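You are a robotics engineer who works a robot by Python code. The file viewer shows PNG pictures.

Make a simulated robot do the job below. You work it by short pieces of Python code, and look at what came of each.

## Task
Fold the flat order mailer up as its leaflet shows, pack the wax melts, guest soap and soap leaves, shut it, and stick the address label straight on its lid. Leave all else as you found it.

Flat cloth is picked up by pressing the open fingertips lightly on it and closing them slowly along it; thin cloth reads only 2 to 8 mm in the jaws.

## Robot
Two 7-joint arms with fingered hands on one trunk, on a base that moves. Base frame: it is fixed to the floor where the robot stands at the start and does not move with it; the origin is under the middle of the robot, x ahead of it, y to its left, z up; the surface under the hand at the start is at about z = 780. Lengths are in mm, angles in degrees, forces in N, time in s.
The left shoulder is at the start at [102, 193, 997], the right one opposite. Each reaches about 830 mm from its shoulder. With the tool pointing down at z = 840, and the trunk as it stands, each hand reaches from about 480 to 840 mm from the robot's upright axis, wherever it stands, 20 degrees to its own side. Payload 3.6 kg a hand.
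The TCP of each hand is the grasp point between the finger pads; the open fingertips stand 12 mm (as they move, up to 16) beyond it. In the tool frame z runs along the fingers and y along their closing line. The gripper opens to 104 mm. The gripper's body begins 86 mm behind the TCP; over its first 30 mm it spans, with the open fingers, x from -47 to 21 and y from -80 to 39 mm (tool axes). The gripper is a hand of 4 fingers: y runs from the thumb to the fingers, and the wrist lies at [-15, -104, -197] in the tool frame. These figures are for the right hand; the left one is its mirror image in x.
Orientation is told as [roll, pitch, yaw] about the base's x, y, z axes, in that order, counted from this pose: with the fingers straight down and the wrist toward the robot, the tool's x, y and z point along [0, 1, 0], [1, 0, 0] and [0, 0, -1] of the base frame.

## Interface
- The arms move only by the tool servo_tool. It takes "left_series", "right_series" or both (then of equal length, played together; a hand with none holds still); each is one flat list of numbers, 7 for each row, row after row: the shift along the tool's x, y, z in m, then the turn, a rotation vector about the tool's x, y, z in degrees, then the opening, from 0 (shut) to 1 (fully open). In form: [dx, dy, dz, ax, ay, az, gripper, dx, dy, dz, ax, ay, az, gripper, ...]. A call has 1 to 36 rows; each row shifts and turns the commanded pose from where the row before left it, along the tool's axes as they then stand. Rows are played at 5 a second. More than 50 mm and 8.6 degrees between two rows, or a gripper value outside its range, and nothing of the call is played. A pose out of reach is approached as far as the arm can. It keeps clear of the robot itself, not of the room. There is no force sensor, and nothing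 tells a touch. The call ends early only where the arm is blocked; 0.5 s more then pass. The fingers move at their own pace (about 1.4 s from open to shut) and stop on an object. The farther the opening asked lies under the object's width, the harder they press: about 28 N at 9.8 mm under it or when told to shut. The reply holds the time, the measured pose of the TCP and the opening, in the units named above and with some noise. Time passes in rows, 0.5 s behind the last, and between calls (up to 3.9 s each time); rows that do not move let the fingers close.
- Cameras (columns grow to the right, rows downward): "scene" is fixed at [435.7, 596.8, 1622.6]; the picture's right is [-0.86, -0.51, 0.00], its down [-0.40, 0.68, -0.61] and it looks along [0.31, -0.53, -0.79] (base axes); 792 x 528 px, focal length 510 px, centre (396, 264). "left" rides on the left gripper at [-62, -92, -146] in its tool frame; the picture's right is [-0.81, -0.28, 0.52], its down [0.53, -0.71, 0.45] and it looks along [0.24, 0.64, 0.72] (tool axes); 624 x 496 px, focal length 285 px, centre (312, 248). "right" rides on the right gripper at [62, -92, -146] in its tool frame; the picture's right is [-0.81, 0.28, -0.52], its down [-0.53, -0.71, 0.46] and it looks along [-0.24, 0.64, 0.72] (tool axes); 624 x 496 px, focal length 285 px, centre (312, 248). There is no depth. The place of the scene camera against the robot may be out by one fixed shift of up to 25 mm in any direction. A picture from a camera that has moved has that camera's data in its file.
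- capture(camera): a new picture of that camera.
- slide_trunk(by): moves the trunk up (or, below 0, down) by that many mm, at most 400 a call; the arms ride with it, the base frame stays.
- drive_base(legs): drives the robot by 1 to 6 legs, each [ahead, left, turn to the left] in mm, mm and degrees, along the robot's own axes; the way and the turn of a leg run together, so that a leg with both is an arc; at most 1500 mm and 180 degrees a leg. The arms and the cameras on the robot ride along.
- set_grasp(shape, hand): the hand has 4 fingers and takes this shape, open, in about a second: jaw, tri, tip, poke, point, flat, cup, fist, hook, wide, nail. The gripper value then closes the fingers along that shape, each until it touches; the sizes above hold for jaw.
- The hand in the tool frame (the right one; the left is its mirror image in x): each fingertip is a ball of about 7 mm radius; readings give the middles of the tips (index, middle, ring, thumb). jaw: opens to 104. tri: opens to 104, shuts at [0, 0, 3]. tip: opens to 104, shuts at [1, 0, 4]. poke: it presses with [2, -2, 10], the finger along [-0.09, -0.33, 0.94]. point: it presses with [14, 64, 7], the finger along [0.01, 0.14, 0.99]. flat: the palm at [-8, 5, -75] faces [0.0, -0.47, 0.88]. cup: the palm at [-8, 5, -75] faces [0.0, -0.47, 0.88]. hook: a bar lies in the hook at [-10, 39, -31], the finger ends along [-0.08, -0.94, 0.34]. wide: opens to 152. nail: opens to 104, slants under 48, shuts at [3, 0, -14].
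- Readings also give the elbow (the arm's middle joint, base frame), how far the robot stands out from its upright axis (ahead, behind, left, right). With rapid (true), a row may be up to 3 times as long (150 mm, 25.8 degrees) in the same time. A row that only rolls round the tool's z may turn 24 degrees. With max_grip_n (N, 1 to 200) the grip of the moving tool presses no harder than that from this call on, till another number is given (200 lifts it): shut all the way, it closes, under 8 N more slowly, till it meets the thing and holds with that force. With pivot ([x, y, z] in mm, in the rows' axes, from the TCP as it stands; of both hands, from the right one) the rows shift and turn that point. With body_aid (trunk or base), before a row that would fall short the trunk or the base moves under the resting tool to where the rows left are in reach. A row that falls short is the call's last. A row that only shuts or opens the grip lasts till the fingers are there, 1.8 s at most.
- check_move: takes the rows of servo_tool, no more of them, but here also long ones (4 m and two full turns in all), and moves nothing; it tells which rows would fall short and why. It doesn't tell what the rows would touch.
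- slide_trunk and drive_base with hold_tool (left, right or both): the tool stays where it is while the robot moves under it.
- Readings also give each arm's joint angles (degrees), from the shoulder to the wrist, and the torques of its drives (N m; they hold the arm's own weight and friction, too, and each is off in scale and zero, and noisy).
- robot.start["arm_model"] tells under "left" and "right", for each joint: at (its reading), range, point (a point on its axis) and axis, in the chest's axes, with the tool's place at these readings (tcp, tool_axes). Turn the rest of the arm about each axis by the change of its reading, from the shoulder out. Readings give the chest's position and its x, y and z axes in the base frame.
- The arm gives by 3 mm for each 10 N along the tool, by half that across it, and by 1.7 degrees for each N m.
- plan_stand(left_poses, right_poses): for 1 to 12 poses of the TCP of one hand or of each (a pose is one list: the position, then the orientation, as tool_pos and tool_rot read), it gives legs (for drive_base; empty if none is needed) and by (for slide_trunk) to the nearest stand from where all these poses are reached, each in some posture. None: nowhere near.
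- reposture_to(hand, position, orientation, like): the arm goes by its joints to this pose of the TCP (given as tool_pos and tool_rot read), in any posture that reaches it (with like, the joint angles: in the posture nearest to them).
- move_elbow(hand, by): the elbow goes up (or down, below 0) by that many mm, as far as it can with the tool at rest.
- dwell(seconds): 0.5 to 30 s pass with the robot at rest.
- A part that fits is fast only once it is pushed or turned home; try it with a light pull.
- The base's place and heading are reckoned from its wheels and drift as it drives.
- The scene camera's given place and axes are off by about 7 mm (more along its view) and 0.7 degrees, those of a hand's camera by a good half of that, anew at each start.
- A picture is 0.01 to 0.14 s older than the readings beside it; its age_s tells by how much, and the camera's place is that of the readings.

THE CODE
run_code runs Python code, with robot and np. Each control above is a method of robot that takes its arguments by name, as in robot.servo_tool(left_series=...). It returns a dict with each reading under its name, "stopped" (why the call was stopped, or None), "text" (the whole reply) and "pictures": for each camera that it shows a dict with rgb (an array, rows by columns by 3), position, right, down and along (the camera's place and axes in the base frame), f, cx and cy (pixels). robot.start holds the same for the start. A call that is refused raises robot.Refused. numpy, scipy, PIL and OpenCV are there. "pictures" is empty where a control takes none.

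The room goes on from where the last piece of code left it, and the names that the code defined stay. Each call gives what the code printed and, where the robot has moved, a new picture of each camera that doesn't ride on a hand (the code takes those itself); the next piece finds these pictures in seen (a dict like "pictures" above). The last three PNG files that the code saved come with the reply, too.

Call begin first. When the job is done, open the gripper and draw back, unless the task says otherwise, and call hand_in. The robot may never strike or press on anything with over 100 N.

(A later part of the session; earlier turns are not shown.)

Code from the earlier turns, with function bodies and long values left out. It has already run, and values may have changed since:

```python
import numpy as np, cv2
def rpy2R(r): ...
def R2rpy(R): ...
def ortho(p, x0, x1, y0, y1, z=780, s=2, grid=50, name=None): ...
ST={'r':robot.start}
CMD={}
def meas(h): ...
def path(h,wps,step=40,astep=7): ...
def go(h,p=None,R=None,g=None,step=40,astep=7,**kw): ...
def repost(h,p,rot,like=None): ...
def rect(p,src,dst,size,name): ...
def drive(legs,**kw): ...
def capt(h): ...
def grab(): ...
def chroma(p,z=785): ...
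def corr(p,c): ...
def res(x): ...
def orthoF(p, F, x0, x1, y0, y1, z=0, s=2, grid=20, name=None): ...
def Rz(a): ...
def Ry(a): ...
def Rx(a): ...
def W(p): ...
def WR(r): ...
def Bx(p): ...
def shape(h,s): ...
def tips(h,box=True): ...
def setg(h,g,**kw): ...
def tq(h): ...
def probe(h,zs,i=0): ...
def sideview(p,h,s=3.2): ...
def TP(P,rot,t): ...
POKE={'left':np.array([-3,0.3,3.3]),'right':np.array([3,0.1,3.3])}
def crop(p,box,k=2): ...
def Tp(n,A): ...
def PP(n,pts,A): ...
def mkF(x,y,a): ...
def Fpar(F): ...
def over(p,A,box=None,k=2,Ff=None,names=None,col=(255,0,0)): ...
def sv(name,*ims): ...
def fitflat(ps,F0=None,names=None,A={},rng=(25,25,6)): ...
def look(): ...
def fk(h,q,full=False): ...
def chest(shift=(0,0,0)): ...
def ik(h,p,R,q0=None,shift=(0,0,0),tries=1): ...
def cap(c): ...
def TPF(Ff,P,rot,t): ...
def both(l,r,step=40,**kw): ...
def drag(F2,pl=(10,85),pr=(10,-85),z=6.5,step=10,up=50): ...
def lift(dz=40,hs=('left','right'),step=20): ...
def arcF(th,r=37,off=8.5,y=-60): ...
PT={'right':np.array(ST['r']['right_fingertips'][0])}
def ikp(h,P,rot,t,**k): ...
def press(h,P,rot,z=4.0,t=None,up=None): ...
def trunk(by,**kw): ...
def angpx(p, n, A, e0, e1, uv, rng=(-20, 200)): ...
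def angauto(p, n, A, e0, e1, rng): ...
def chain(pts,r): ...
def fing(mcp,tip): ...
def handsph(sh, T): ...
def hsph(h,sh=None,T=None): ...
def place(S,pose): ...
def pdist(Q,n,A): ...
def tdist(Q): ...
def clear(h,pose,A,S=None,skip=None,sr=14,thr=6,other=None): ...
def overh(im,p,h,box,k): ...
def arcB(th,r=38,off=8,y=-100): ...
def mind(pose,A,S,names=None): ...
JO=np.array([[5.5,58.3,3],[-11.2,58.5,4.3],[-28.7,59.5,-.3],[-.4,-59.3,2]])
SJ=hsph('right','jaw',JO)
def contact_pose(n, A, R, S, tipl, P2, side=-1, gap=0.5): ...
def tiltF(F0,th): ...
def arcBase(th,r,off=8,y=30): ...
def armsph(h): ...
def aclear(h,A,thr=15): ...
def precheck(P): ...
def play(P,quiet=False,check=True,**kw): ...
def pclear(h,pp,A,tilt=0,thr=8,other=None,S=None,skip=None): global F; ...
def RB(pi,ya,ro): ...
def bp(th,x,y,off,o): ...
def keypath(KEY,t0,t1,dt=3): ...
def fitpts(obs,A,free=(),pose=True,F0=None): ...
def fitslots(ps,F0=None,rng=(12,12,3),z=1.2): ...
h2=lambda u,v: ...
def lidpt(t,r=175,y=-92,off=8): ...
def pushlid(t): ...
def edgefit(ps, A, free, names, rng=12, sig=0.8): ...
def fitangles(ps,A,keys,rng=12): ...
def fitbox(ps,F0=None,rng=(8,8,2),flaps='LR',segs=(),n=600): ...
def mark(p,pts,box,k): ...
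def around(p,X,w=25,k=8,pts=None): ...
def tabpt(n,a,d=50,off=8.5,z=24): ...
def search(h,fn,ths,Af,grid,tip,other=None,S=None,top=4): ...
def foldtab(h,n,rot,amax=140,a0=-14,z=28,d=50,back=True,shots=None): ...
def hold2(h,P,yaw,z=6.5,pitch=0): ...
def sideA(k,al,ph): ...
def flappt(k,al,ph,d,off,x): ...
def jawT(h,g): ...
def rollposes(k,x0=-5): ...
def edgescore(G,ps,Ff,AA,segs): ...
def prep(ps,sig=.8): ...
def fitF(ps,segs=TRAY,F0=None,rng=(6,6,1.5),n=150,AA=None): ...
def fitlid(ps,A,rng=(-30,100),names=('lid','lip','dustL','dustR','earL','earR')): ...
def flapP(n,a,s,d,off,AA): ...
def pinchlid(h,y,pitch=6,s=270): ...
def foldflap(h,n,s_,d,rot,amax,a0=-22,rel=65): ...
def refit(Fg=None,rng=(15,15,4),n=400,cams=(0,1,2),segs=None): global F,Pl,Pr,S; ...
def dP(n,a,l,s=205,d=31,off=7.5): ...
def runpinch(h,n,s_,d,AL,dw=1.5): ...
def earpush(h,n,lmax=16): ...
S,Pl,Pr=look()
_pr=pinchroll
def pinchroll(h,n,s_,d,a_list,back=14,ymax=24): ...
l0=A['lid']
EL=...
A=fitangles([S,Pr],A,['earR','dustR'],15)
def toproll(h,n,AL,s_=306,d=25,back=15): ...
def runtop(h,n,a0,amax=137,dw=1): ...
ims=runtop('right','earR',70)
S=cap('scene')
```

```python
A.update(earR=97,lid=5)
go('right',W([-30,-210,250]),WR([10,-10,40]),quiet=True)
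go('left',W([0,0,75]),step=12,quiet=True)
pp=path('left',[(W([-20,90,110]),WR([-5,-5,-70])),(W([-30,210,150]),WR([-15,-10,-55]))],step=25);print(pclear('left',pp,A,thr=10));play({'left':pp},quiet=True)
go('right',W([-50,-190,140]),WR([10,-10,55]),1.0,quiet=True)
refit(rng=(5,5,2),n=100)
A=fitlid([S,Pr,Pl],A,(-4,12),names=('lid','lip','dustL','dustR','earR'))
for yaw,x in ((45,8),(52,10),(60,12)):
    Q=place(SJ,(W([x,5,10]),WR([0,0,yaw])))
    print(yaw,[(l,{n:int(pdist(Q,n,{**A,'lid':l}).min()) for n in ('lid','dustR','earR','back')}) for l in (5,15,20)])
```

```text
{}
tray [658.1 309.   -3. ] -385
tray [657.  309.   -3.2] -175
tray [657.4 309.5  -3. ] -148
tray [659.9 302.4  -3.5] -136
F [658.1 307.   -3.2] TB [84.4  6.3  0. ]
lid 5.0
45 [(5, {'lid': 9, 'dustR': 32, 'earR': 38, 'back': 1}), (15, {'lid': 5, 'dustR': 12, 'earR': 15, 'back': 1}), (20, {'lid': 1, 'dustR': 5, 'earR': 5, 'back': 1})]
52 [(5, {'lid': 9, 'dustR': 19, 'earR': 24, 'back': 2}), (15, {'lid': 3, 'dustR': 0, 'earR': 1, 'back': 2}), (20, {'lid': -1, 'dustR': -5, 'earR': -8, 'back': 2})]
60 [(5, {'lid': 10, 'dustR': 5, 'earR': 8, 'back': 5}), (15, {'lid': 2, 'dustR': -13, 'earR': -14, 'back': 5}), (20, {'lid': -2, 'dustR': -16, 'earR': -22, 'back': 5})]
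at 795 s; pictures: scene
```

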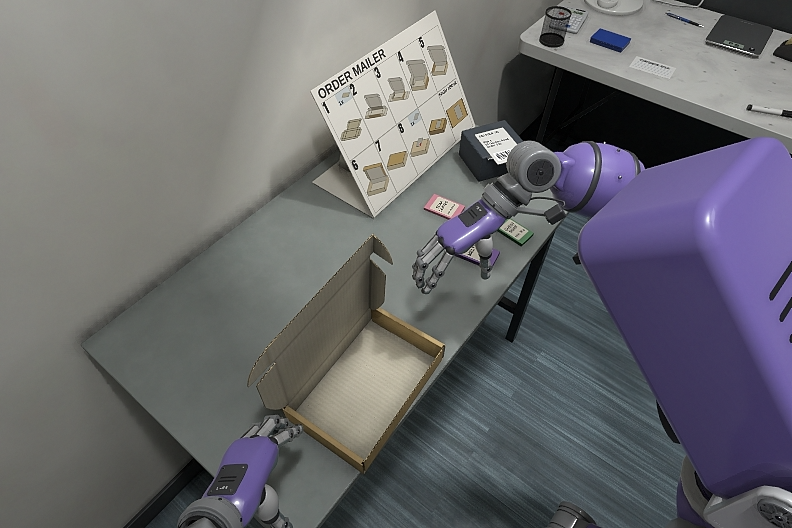

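```python
F=mkF(657.7,308.3,-3.15)
Rh=WR([0,0,50])
pp=path('right',[(W([-55,-70,115]),WR([0,-5,45])),(W([-25,20,90]),Rh),(W([7,25,45]),Rh),(W([8,25,17]),Rh)],step=20);print(pclear('right',pp,A,thr=8));play({'right':pp},quiet=True)
go('right',W([8,25,5]),step=3,quiet=True);print(tips('right'))
Qo=place(hsph('right'),meas('right'));print([(l,{n:int(pdist(Qo,n,{**A,'lid':l}).min()) for n in ('lid','dustR','earR')}) for l in (15,20,25)])
shape('left','poke');ST['r']=robot.dwell(seconds=.5)
rot=[-70,0,0];t=POKE['left']
P0=dP('dustL',-25,5)
pp=path('left',[TP([50,230,140],[-50,0,-10],t),TP(P0+[0,45,0],rot,t),TP(P0,rot,t)],step=20);print(pclear('left',pp,A,thr=5,other=Qo));play({'left':pp},quiet=True)
play({'left':path('left',[TP(dP('dustL',a,l),rot,t) for a,l in [(0,5),(8,8),(16,12),(24,17),(32,20),(42,21),(52,21),(62,21),(72,21),(82,20)]],step=4)},quiet=True)
S,Pl,Pr=look();AA={**A,'lid':20,'dustL':82}
sv('a.png',over(Pl,AA,(174,100,524,450),2),over(S,AA,(230,230,470,480),2.4))
```

```text
{'base': (4, 16), 'table': (5, 16)}
[[ 41.4  73.1   9. ]
 [ 55.2  63.9   8.3]
 [ 68.5  53.8  12. ]
 [-29.6 -20.4   8.4]]
[(15, {'lid': 5, 'dustR': 18, 'earR': 20}), (20, {'lid': 0, 'dustR': 12, 'earR': 12}), (25, {'lid': -4, 'dustR': 10, 'earR': 6})]
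{'dustL': (1, 14)}
at 815 s; pictures: scene, a.png
```

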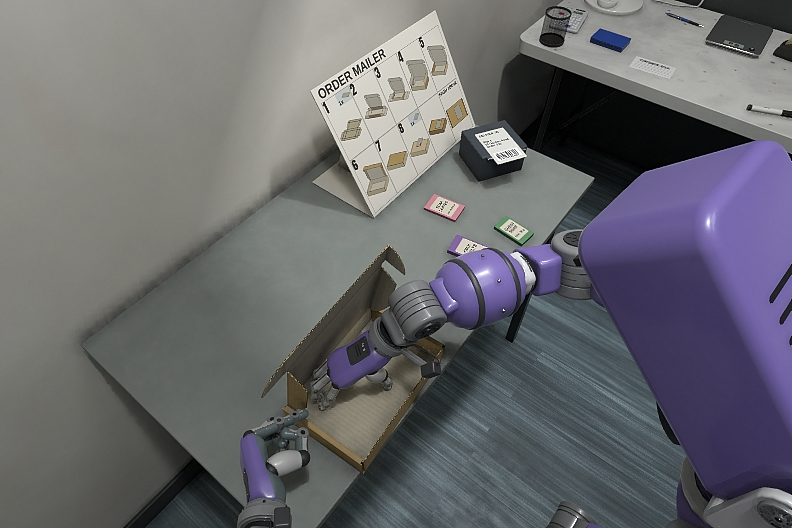

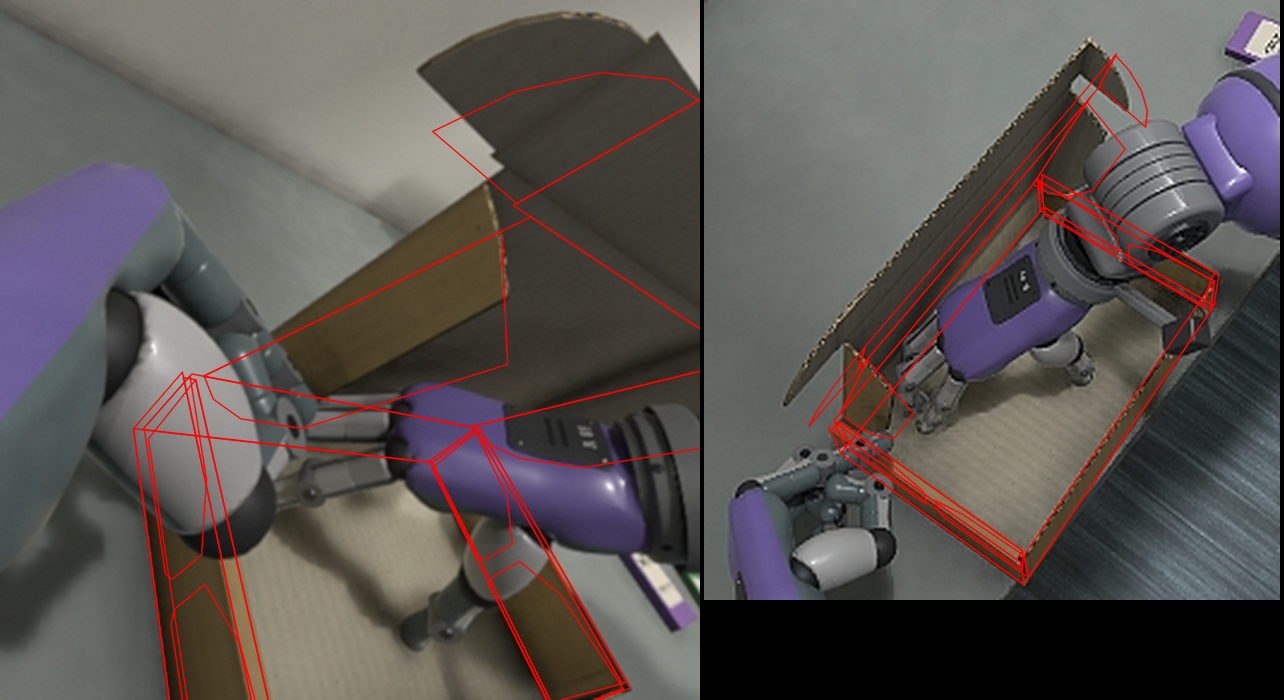

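```python
go('left',CMD['left'][0]+F[1]@[-8,60,0],step=15,quiet=True)
robot.dwell(seconds=.5);S,Pl,Pr=look()
A=fitlid([S,Pl],{**A,'dustL':45},(4,18),names=('lid','lip','dustR','earR'));A=fitangles([S,Pl],A,['dustL'],25)
sv('a.png',over(Pl,A,(174,100,524,450),2),over(S,A,(230,230,470,480),2.4))
```

```text
lid 7.0
{'dustL': 53.0}
at 820 s; pictures: scene, a.png
```

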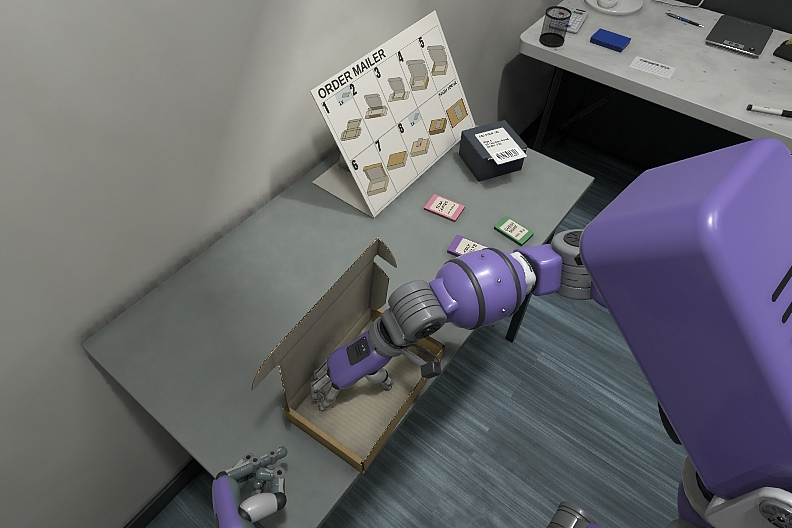

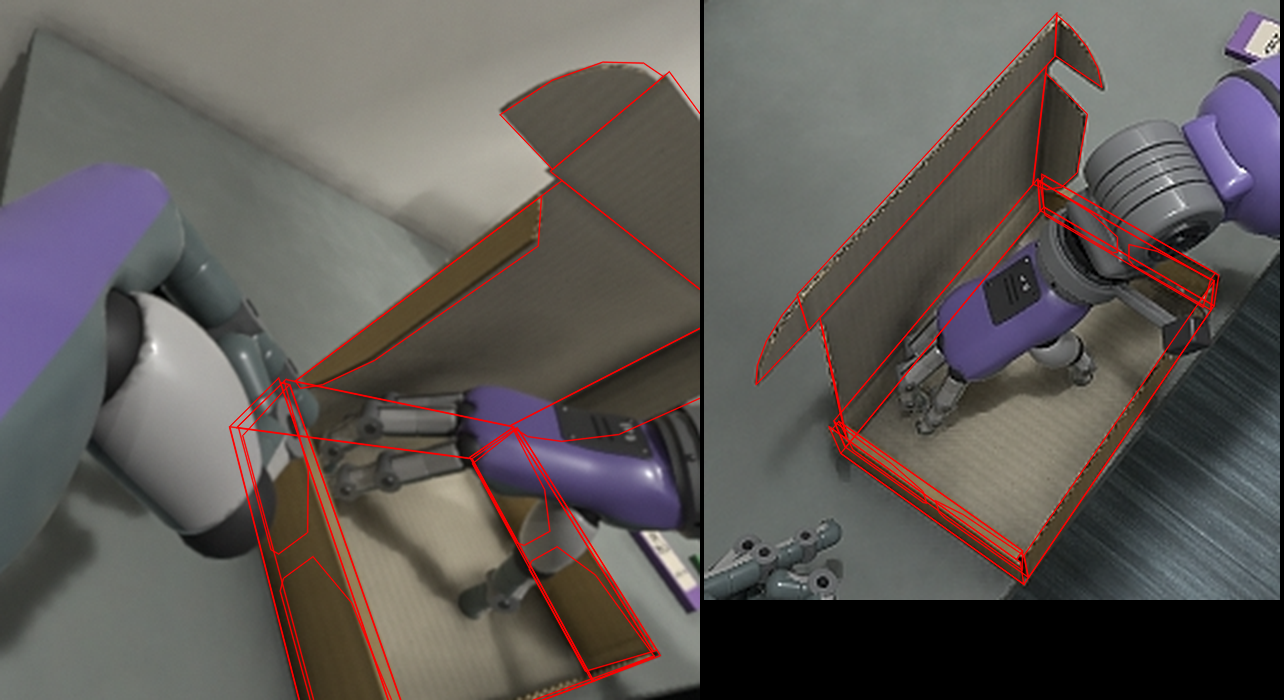

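```python
go('left',W([30,230,150]),WR([-65,0,-15]),quiet=True)
DL=[(53,22,24,7),(53,9,12,7),(63,8,10,10),(74,8,9,12),(86,8,8,12),(98,8,7.5,11),(110,8,7.5,10),(120,7.5,7,9),(130,7,7,9),(138,6.5,6.5,9)]
ims=runpinch('left','dustL',220,28,DL,dw=1)
S=cap('scene');Pl=cap('left');F=fitF([S,Pl],rng=(5,5,2),n=80)
A=fitlid([S,Pl],{**A,'dustL':90},(0,14),names=('lid','lip','dustR','earR'));A=fitangles([S,Pl],A,['dustL'],25)
sv('a.png',ims[0],over(Pl,A,(174,100,524,450),1.7),over(S,A,(230,230,470,480),2.4))
```

```text
{}
left pos [716.4 406.2 915.8] rot [-91.   -9.1   2. ] w 17.0 err [-4.   1.4 -2.6] aerr [-0.3 -0.1  0.4] q [ 54.6  41.1 -26.1  94.8 135.7 -22.4  -4.2]
17.0
tray [657.6 309.2  -3.7] -245
lid 8.0
{'dustL': 97.0}
at 840 s; pictures: scene, a.png
```

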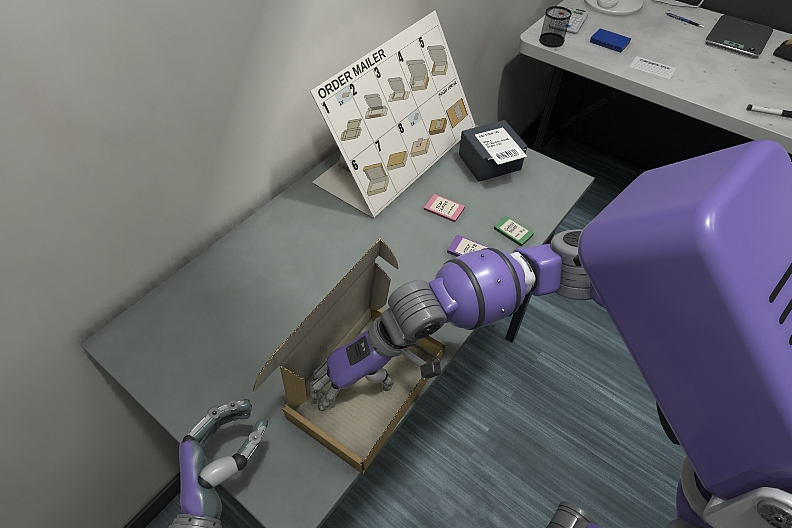

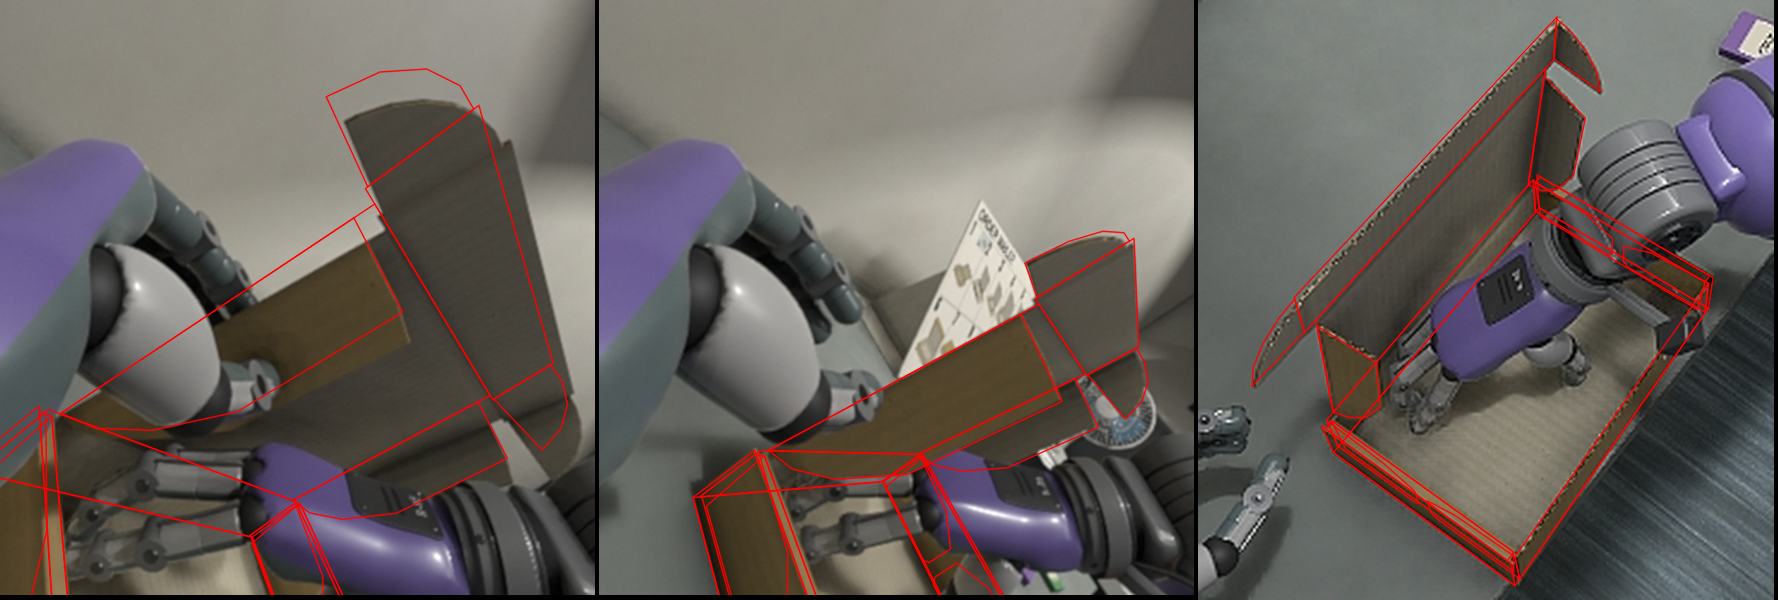

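```python
import inspect
print(POKE,PT,JO)
S,Pl,Pr=look()
sv('a.png',over(S,A,(250,100,650,400),2.2));sv('b.png',over(Pl,A,None,1.4),over(Pr,A,None,1.4))
```

```text
{'left': array([-3. ,  0.3,  3.3]), 'right': array([3. , 0.1, 3.3])} {'right': array([13.4, 62.8, -0.1]), 'left': array([-14.1,  62.3,  -0.1])} [[  5.5  58.3   3. ]
 [-11.2  58.5   4.3]
 [-28.7  59.5  -0.3]
 [ -0.4 -59.3   2. ]]
at 843 s; pictures: a.png, b.png
```

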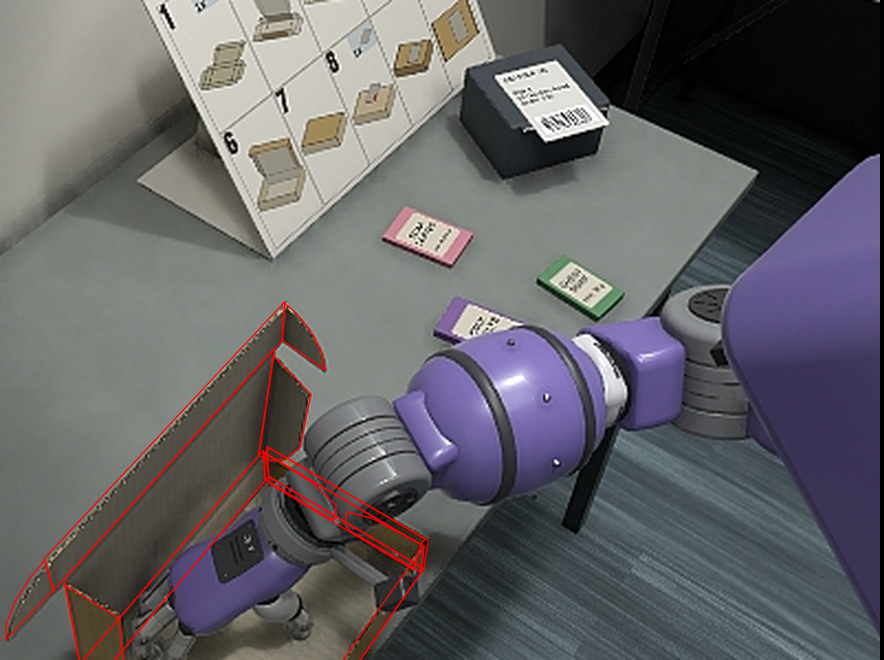

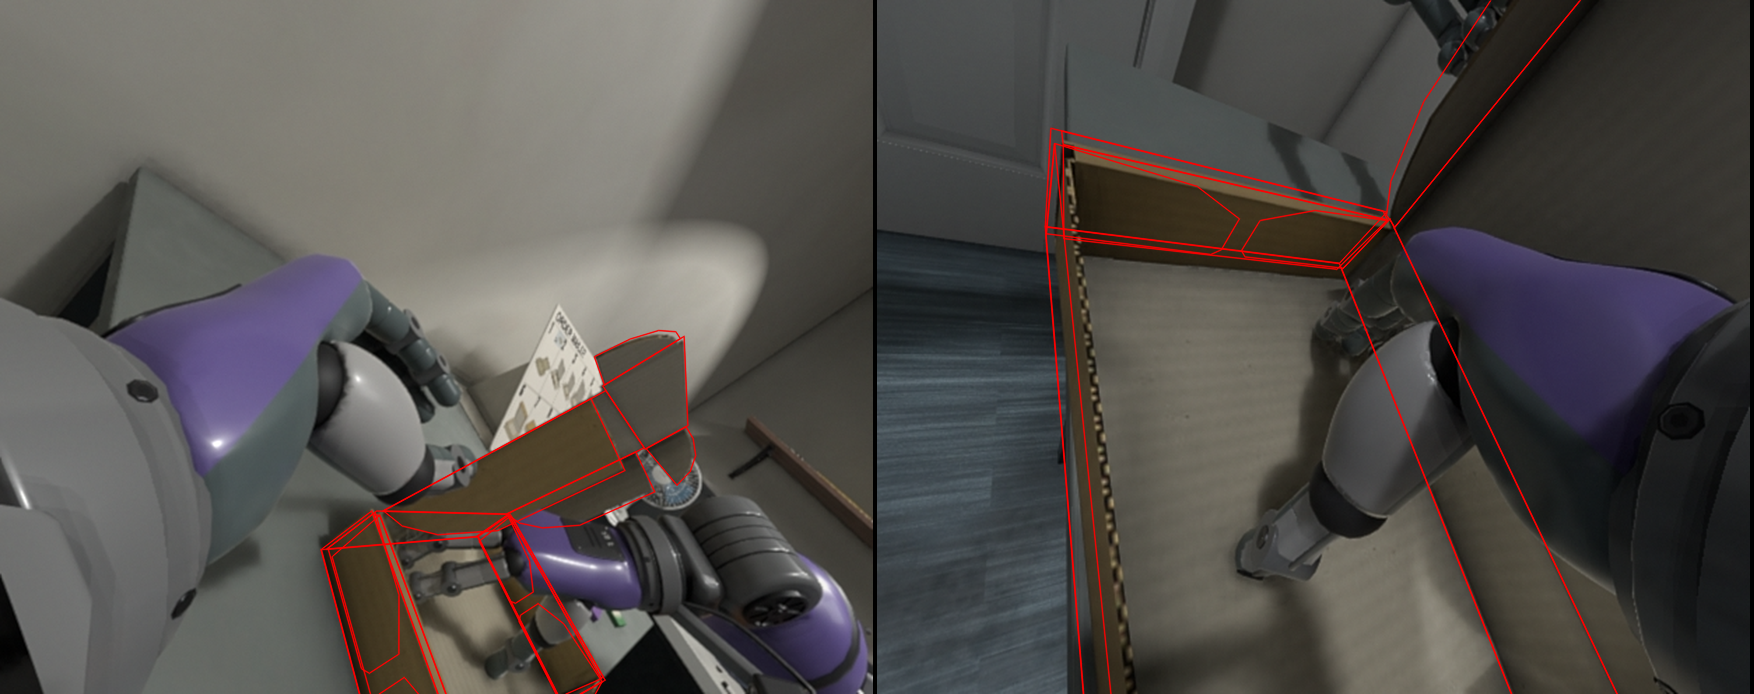

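```python
h='left';Qo=place(hsph('right'),meas('right'))
pp=path(h,[(W([55,215,150]),),(W([90,225,215]),WR([-70,0,0]))],step=25);print(pclear(h,pp,A,thr=8,other=Qo));play({h:pp})
shape(h,'poke');setg(h,0.0) if False else None
print(ST['r']['left_fingertips'],ST['r']['left_gripper_width'])
print(dP('earL',-28,A['lid'],304,27,7.5))
```

```text
{}
left pos [760.1 527.5 989.2] rot [-70.4   0.3  -3.6] w 22.0 err [-2.  -0.3 -5.8] aerr [-0.4  0.3  0.1] q [ 80.7  58.3 -33.8  82.1 119.9 -48.3  23.7]
[[-1.8, 4.5, 5.6], [8.6, -2.7, -40.7], [24.8, -6.4, -51.0], [-12.0, 0.0, -36.9]] 0.0
[ 75.4 141.8 224.9]
at 848 s; pictures: scene
```

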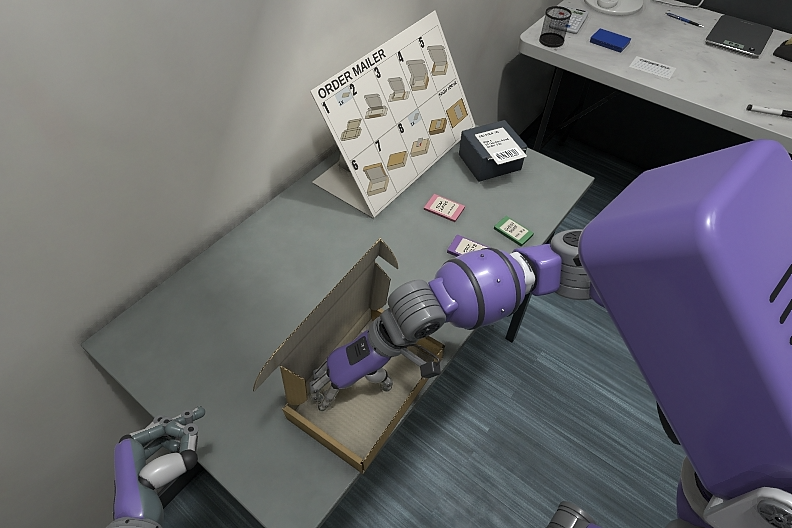

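```python
ST['r']=robot.dwell(seconds=.7);print(ST['r']['left_fingertips'])
im=earpush('left','earL',lmax=14);S=cap('scene');sv('a.png',im,over(S,{**A,'lid':12,'earL':82},(200,220,480,480),2.4))
```

```text
[[-1.8, -1.0, 3.0], [8.8, -4.2, -47.3], [25.4, -7.1, -55.4], [-5.7, -3.6, -41.6]]
{'earL': (3, 4)}
at 858 s; pictures: scene, a.png
```

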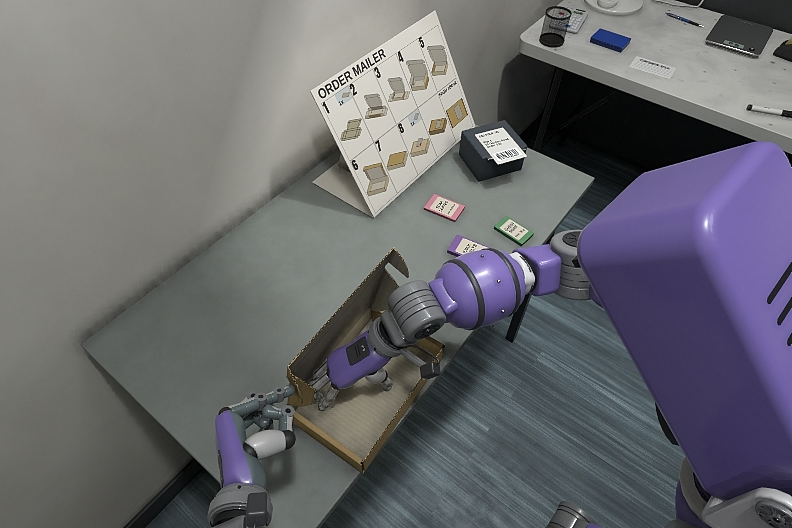

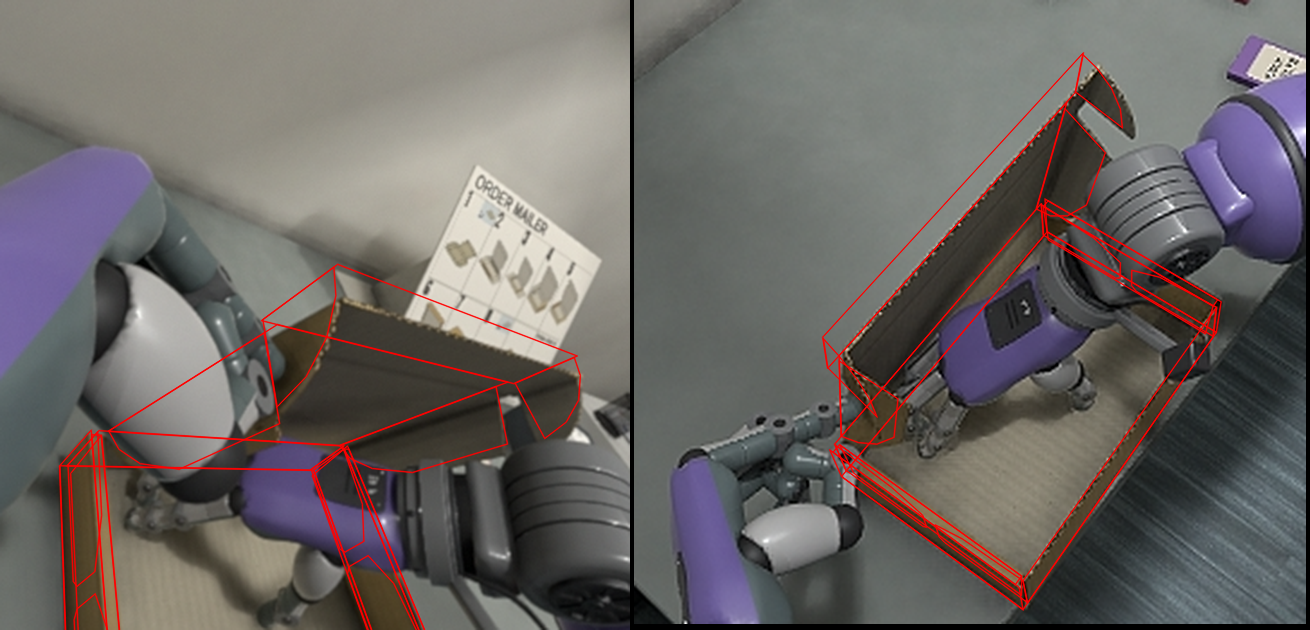

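```python
S,Pl,Pr=look()
A1=edgefit([S,Pl],{**A,'lid':14,'lip':12,'earL':70},['lid','lip'],['lid','lip','earR'],14);A1=edgefit([S,Pl],A1,['earL'],['earL'],30);print({k:A1[k] for k in ['lid','lip','earL']})
i1=over(Pl,A1,(174,100,524,450),1.8)
go('left',CMD['left'][0]+F[1]@[8,45,0],step=8,quiet=True);robot.dwell(seconds=1)
S,Pl,Pr=look()
A2=edgefit([S,Pl],{**A,'lid':10,'lip':5,'earL':35},['lid','lip'],['lid','lip','earR'],14);A2=edgefit([S,Pl],A2,['earL'],['earL'],35);print({k:A2[k] for k in ['lid','lip','earL']})
sv('a.png',i1,over(Pl,A2,(174,100,524,450),1.8),over(S,A2,(200,220,480,480),2.2))
```

```text
{'lid': 13.0, 'lip': 13.0, 'earL': 79.0}
{'lid': 8.0, 'lip': 1.0, 'earL': 48.0}
at 864 s; pictures: scene, a.png
```

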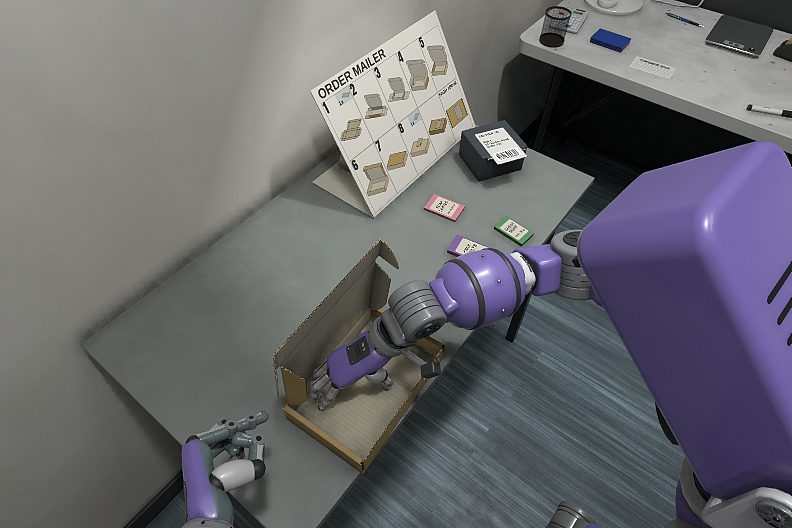

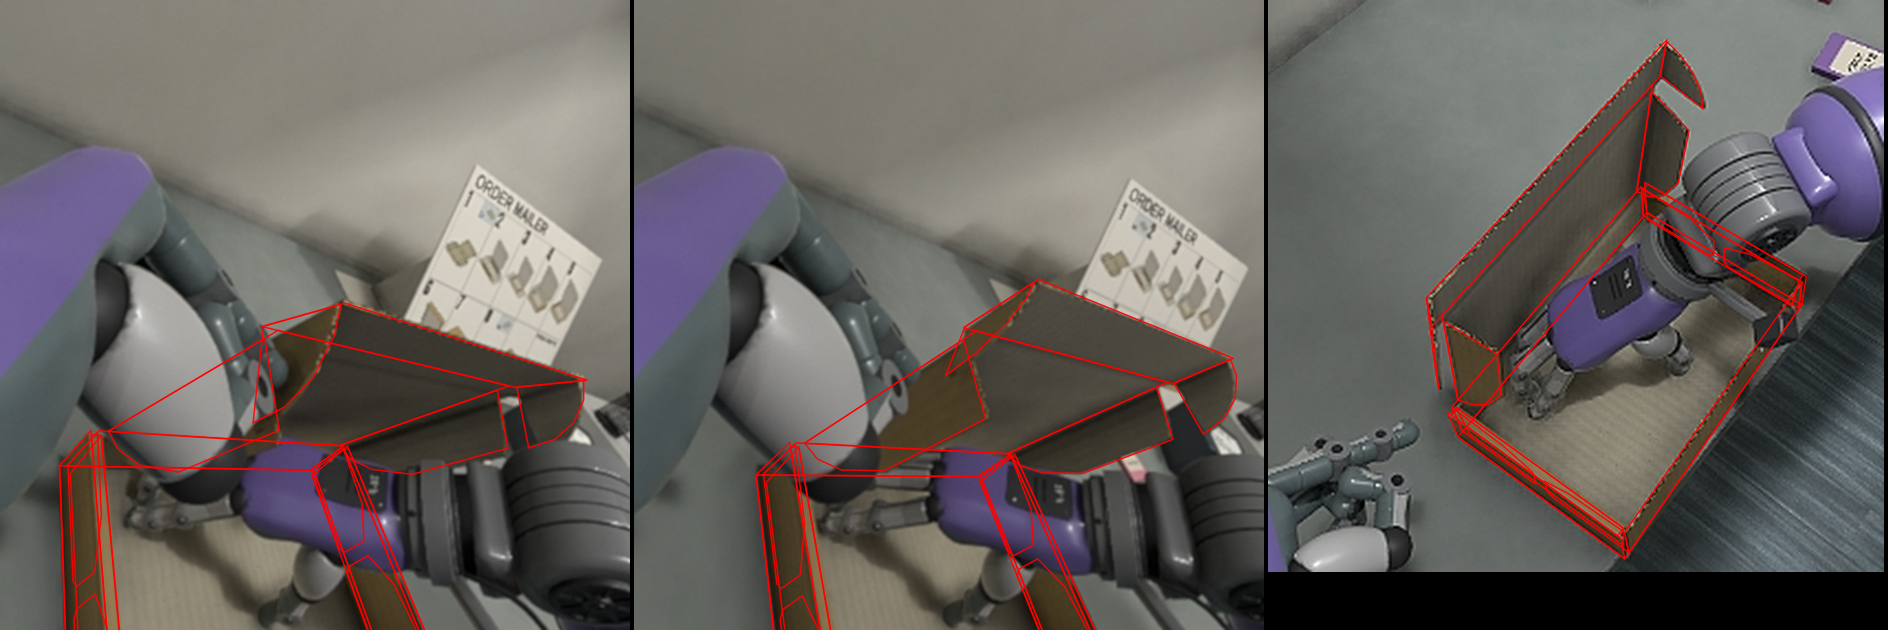

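```python
go('left',CMD['left'][0]+F[1]@[-20,15,45],step=15,quiet=True);robot.dwell(seconds=.5)
S,Pl,Pr=look()
A2=edgefit([S,Pl],A2,['earL'],['earL'],20);print(A2['earL'])
sv('a.png',crop(Pl,(300,230,460,400),4),over(Pl,A2,(300,230,460,400),4),over(S,A2,(240,320,330,430),6))
```

```text
48.0
at 868 s; pictures: scene, a.png
```

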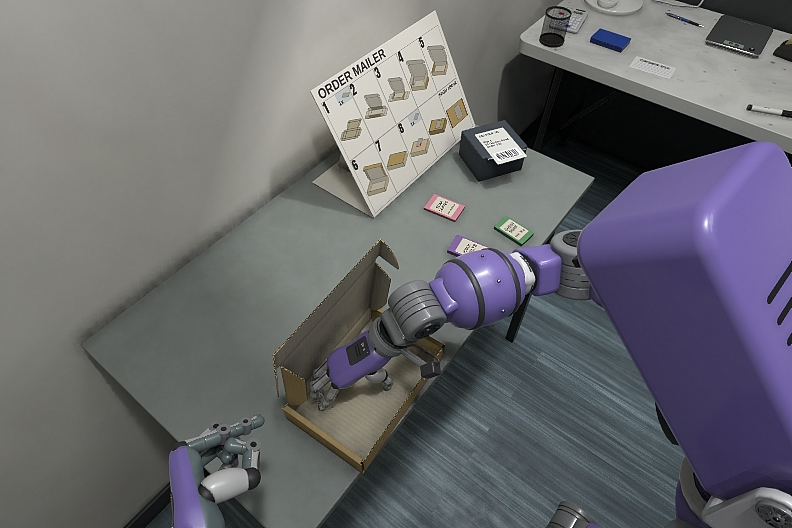

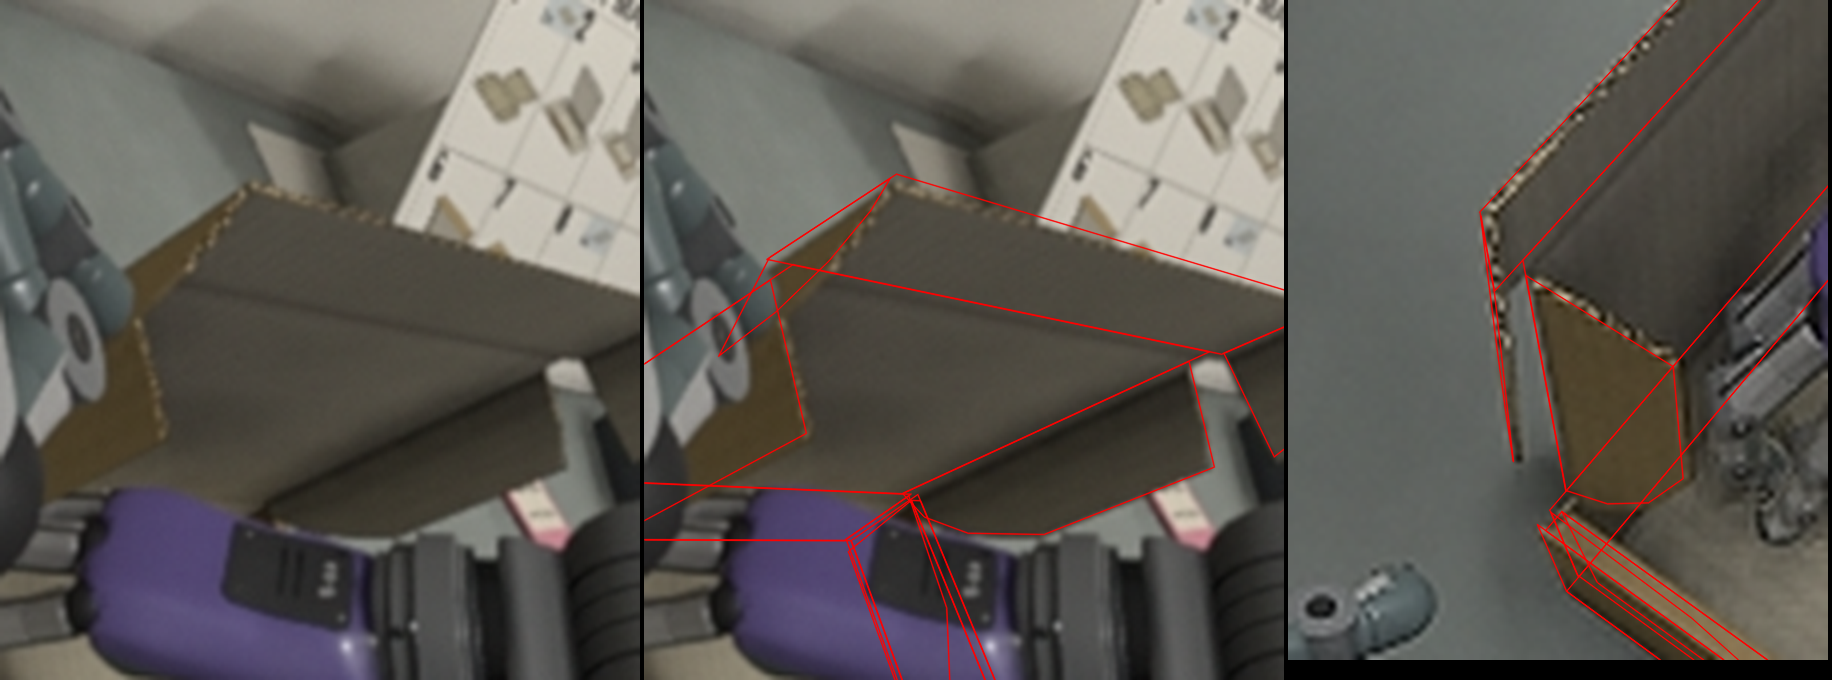

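```python
A.update(lid=8.5,lip=1.,earL=50)
h='left';n='earL';Qo=place(hsph('right'),meas('right'))
for a0 in (50,):
    AL=[(a0,17,15),(a0,8.5,7)]+[(a,8,7) for a in np.linspace(a0,135,7)[1:]]
    for p,R,g,a in toproll(h,n,AL):
        print(round(a),round(g,2),Bx(p),R2rpy(F[1].T@R),clear(h,(p,R),{**A,n:a},S=hsph(h,'jaw',jawT(h,g)),thr=3,other=Qo),'%d/%d'%ik(h,p,R,tries=3)[1:])
```

```text
50 0.33 [ 58.8 129.9 228.8] [  7.8  -5.4 -55.7] {} 0/44
50 0.27 [ 52.2 126.7 227.6] [  7.6  -5.7 -53.5] {'lip': -1, 'earL': -1} 0/44
64 0.26 [ 49.3 124.9 227.2] [  6.6  -6.9 -44. ] {'lip': -1, 'earL': -1} 0/41
78 0.25 [ 47.  122.7 226.8] [  5.4  -7.8 -35. ] {'lip': -1, 'earL': -1} 0/38
92 0.23 [ 45.4 120.  226.5] [  4.1  -8.6 -25.6] {'lip': -1, 'earL': -1} 0/35
107 0.2 [ 44.6 117.  226.4] [  2.6  -9.1 -15.8] {'lip': -1, 'earL': -1} 0/33
121 0.18 [ 44.4 114.  226.3] [ 0.9 -9.5 -5.4] {'lip': -1, 'earL': -1} 0/32
135 0.15 [ 45.2 109.5 226.5] [-0.  -9.5  0. ] {'lip': -1, 'earL': -1} 0/30
at 868 s; pictures: none, as the robot has not moved
```

```python
print(Bx(CMD['left'][0]))
ims=runtop('left','earL',50,amax=135)
S,Pl,Pr=look();A=edgefit([S,Pl],{**A,'earL':90},['lid','lip'],['lid','lip'],8);A=fitangles([S,Pl],A,['earL'],25);print(A['lid'],A['lip'])
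sv('a.png',*ims,over(S,A,(240,320,330,430),5))
```

```text
[  6.4 196.8 260.4]
50 0.33 {} 0/44
50 0.27 {'lip': -1, 'earL': -1} 0/44
135.0 0.15 {'lip': -1, 'earL': -1} 0/30
{}
left pos [ 707.2  416.7 1002.9] rot [ 0.1 -9.5 -3.8] w 16.5 err [-2.7  1.2 -3.6] aerr [ 0.1 -0.  -0. ] q [113.2  39.1 -59.3 112.5  47.4 -96.6  61. ]
14.0
{'earL': 96.0}
8.5 0.0
at 890 s; pictures: scene, a.png
```

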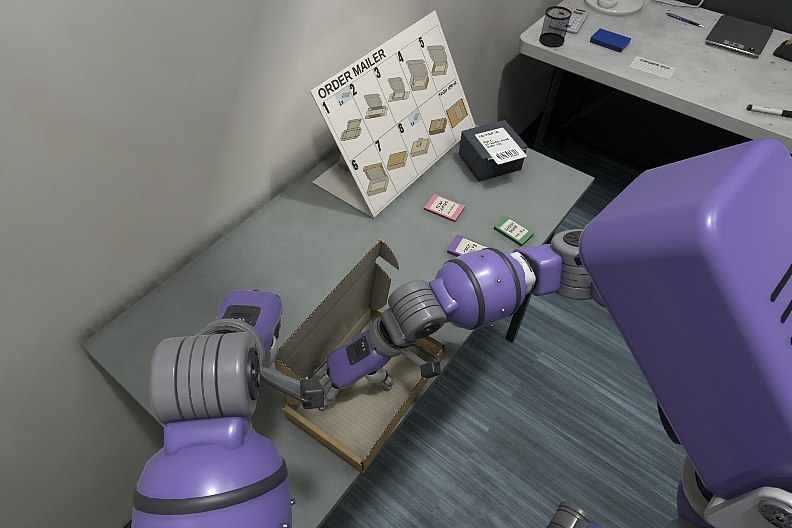

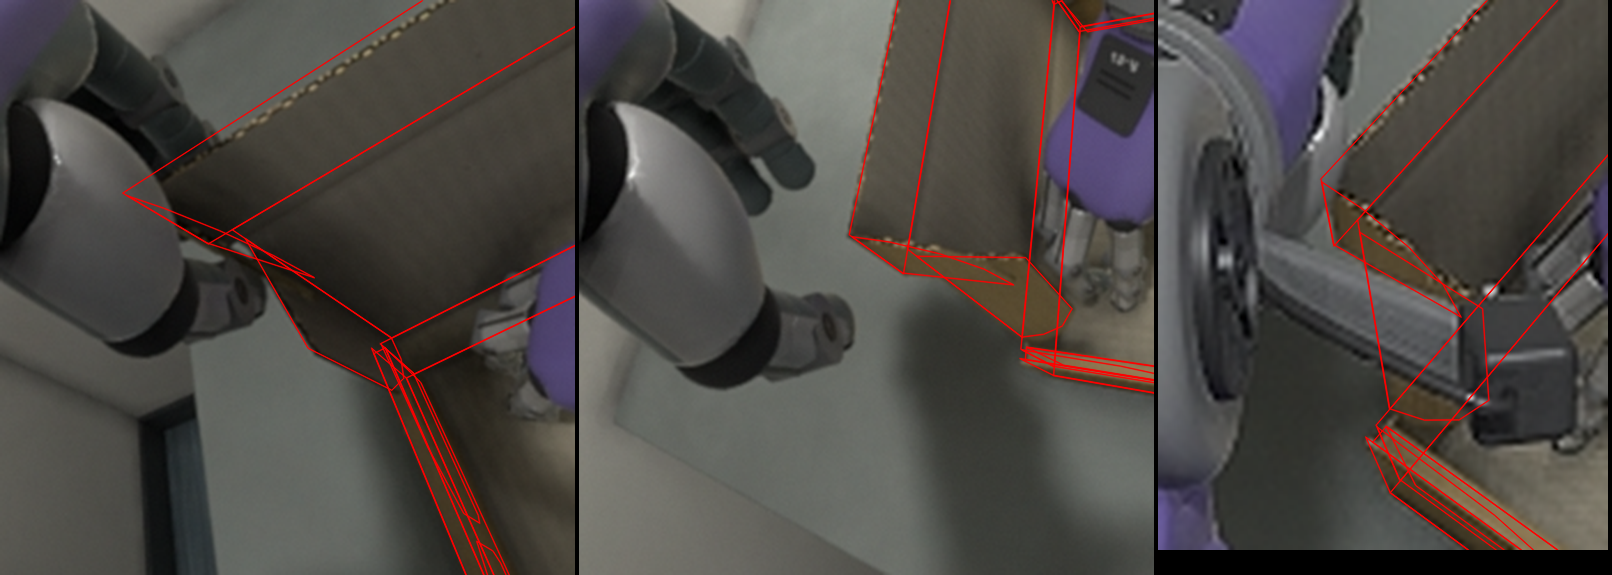

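```python
def RB():
    x,y,a=ST['r']['robot x, y, heading'];return np.array([x,y,0.]),Rz(a)
def RW(p): o,R=RB();return o+R@np.asarray(p,float)
Qo=place(hsph('right'),meas('right'))
pp=path('left',[(W([30,230,280]),),(W([-90,330,220]),WR([0,0,-30]),1.0)],step=30);print(pclear('left',pp,A,thr=8,other=Qo));play({'left':pp})
pp=path('right',[(W([8,25,20]),None,None,5),(W([5,25,45]),None,None,10),(W([-25,20,90]),),(W([-55,-70,115]),),(W([-70,-150,150]),)],step=20);print(pclear('right',pp,A,thr=8));play({'right':pp})
refit(rng=(4,4,1),n=60)
A=edgefit([S,Pl,Pr],A,['lid','lip'],['lid','lip'],8);A=fitangles([S,Pl,Pr],A,['earL','earR','dustL','dustR'],12)
sv('a.png',over(Pl,A,None,1.4),over(Pr,A,None,1.4))
```

```text
{}
left pos [586.4 642.5 998.2] rot [ -0.1   0.  -33.9] w 99.1 err [-3.  -1.8 -1.8] aerr [-0.1  0.1 -0.2] q [ 99.1  91.1 -45.1 118.3  99.9 -71.    1.3]
{'base': (-4, 0), 'back': (4, 1), 'table': (-2, 0)}
right pos [579.6 162.7 928.4] rot [ 0.  -0.2 46.7] w 102.8 err [ 1.6 -1.4 -1.6] aerr [ 0.1 -0.1 -0.1] q [103.6  59.6 -57.9 119.4  85.8 -70.5   4.1]
tray [659.2 308.6  -3.2] -389
tray [657.8 308.8  -3.5] -171
tray [658.9 309.   -3.4] -152
tray [661.3 304.1  -3.8] -133
F [659.3 307.3  -3.6] TB [85.6  6.8  0. ]
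{'earL': 96.0, 'earR': 96.0, 'dustL': 105.0, 'dustR': 103.0}
at 900 s; pictures: scene, a.png
```

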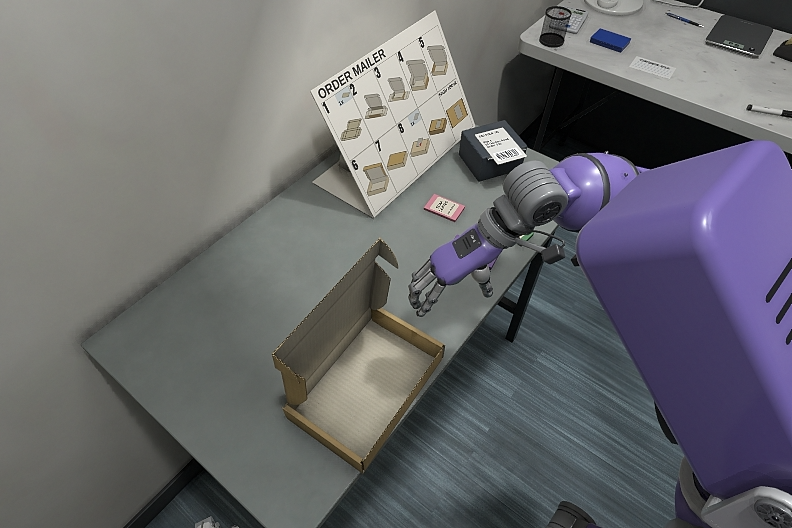

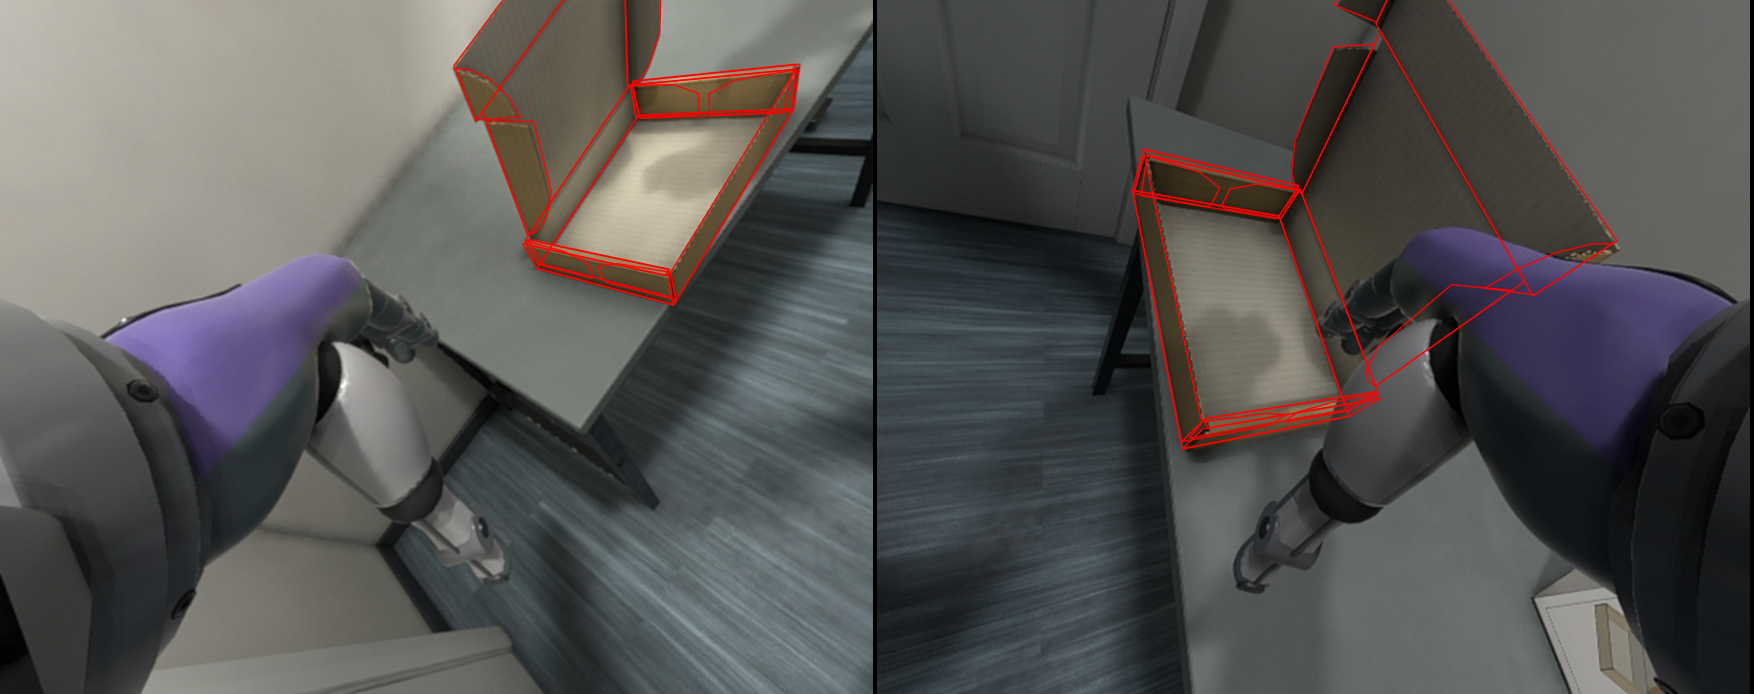

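```python
F=mkF(658.4,308.7,-3.5)
go('left',RW([420,400,990]),quiet=True)
go('right',CMD['right'][0]+[0,0,20],quiet=True)
drive([[0,-190,0]])
go('right',np.array([600,-110,930.]),rpy2R([0,0,70]))
S,Pl,Pr=look()
sv('a.png',crop(Pr,(0,0,624,496),1.5),ortho(Pr,500,850,-280,30,z=790,s=2))
```

```text
[92.0, 160.2, -6.7] None
left pos [554.5 508.6 988.4] rot [ -0.1   0.  -33.9] w 98.5 err [0. 0. 0.] aerr [0. 0. 0.] q [102.2 100.6 -53.7 113.2 108.3 -66.7 -13.4]
right pos [556.  -31.8 949.8] rot [ 0.  -0.3 46.5] w 102.8 err [0. 0. 0.] aerr [0. 0. 0.] q [105.5  58.7 -56.9 119.   87.4 -72.9   4.8]
right pos [ 603.2 -111.5  928. ] rot [-0.1 -0.2 70.1] w 102.8 err [ 3.2 -1.5 -2. ] aerr [ 0.2 -0.2  0.1] q [103.5  54.5 -54.2  90.5 104.2 -82.4 -43.3]
at 905 s; pictures: scene, a.png
```

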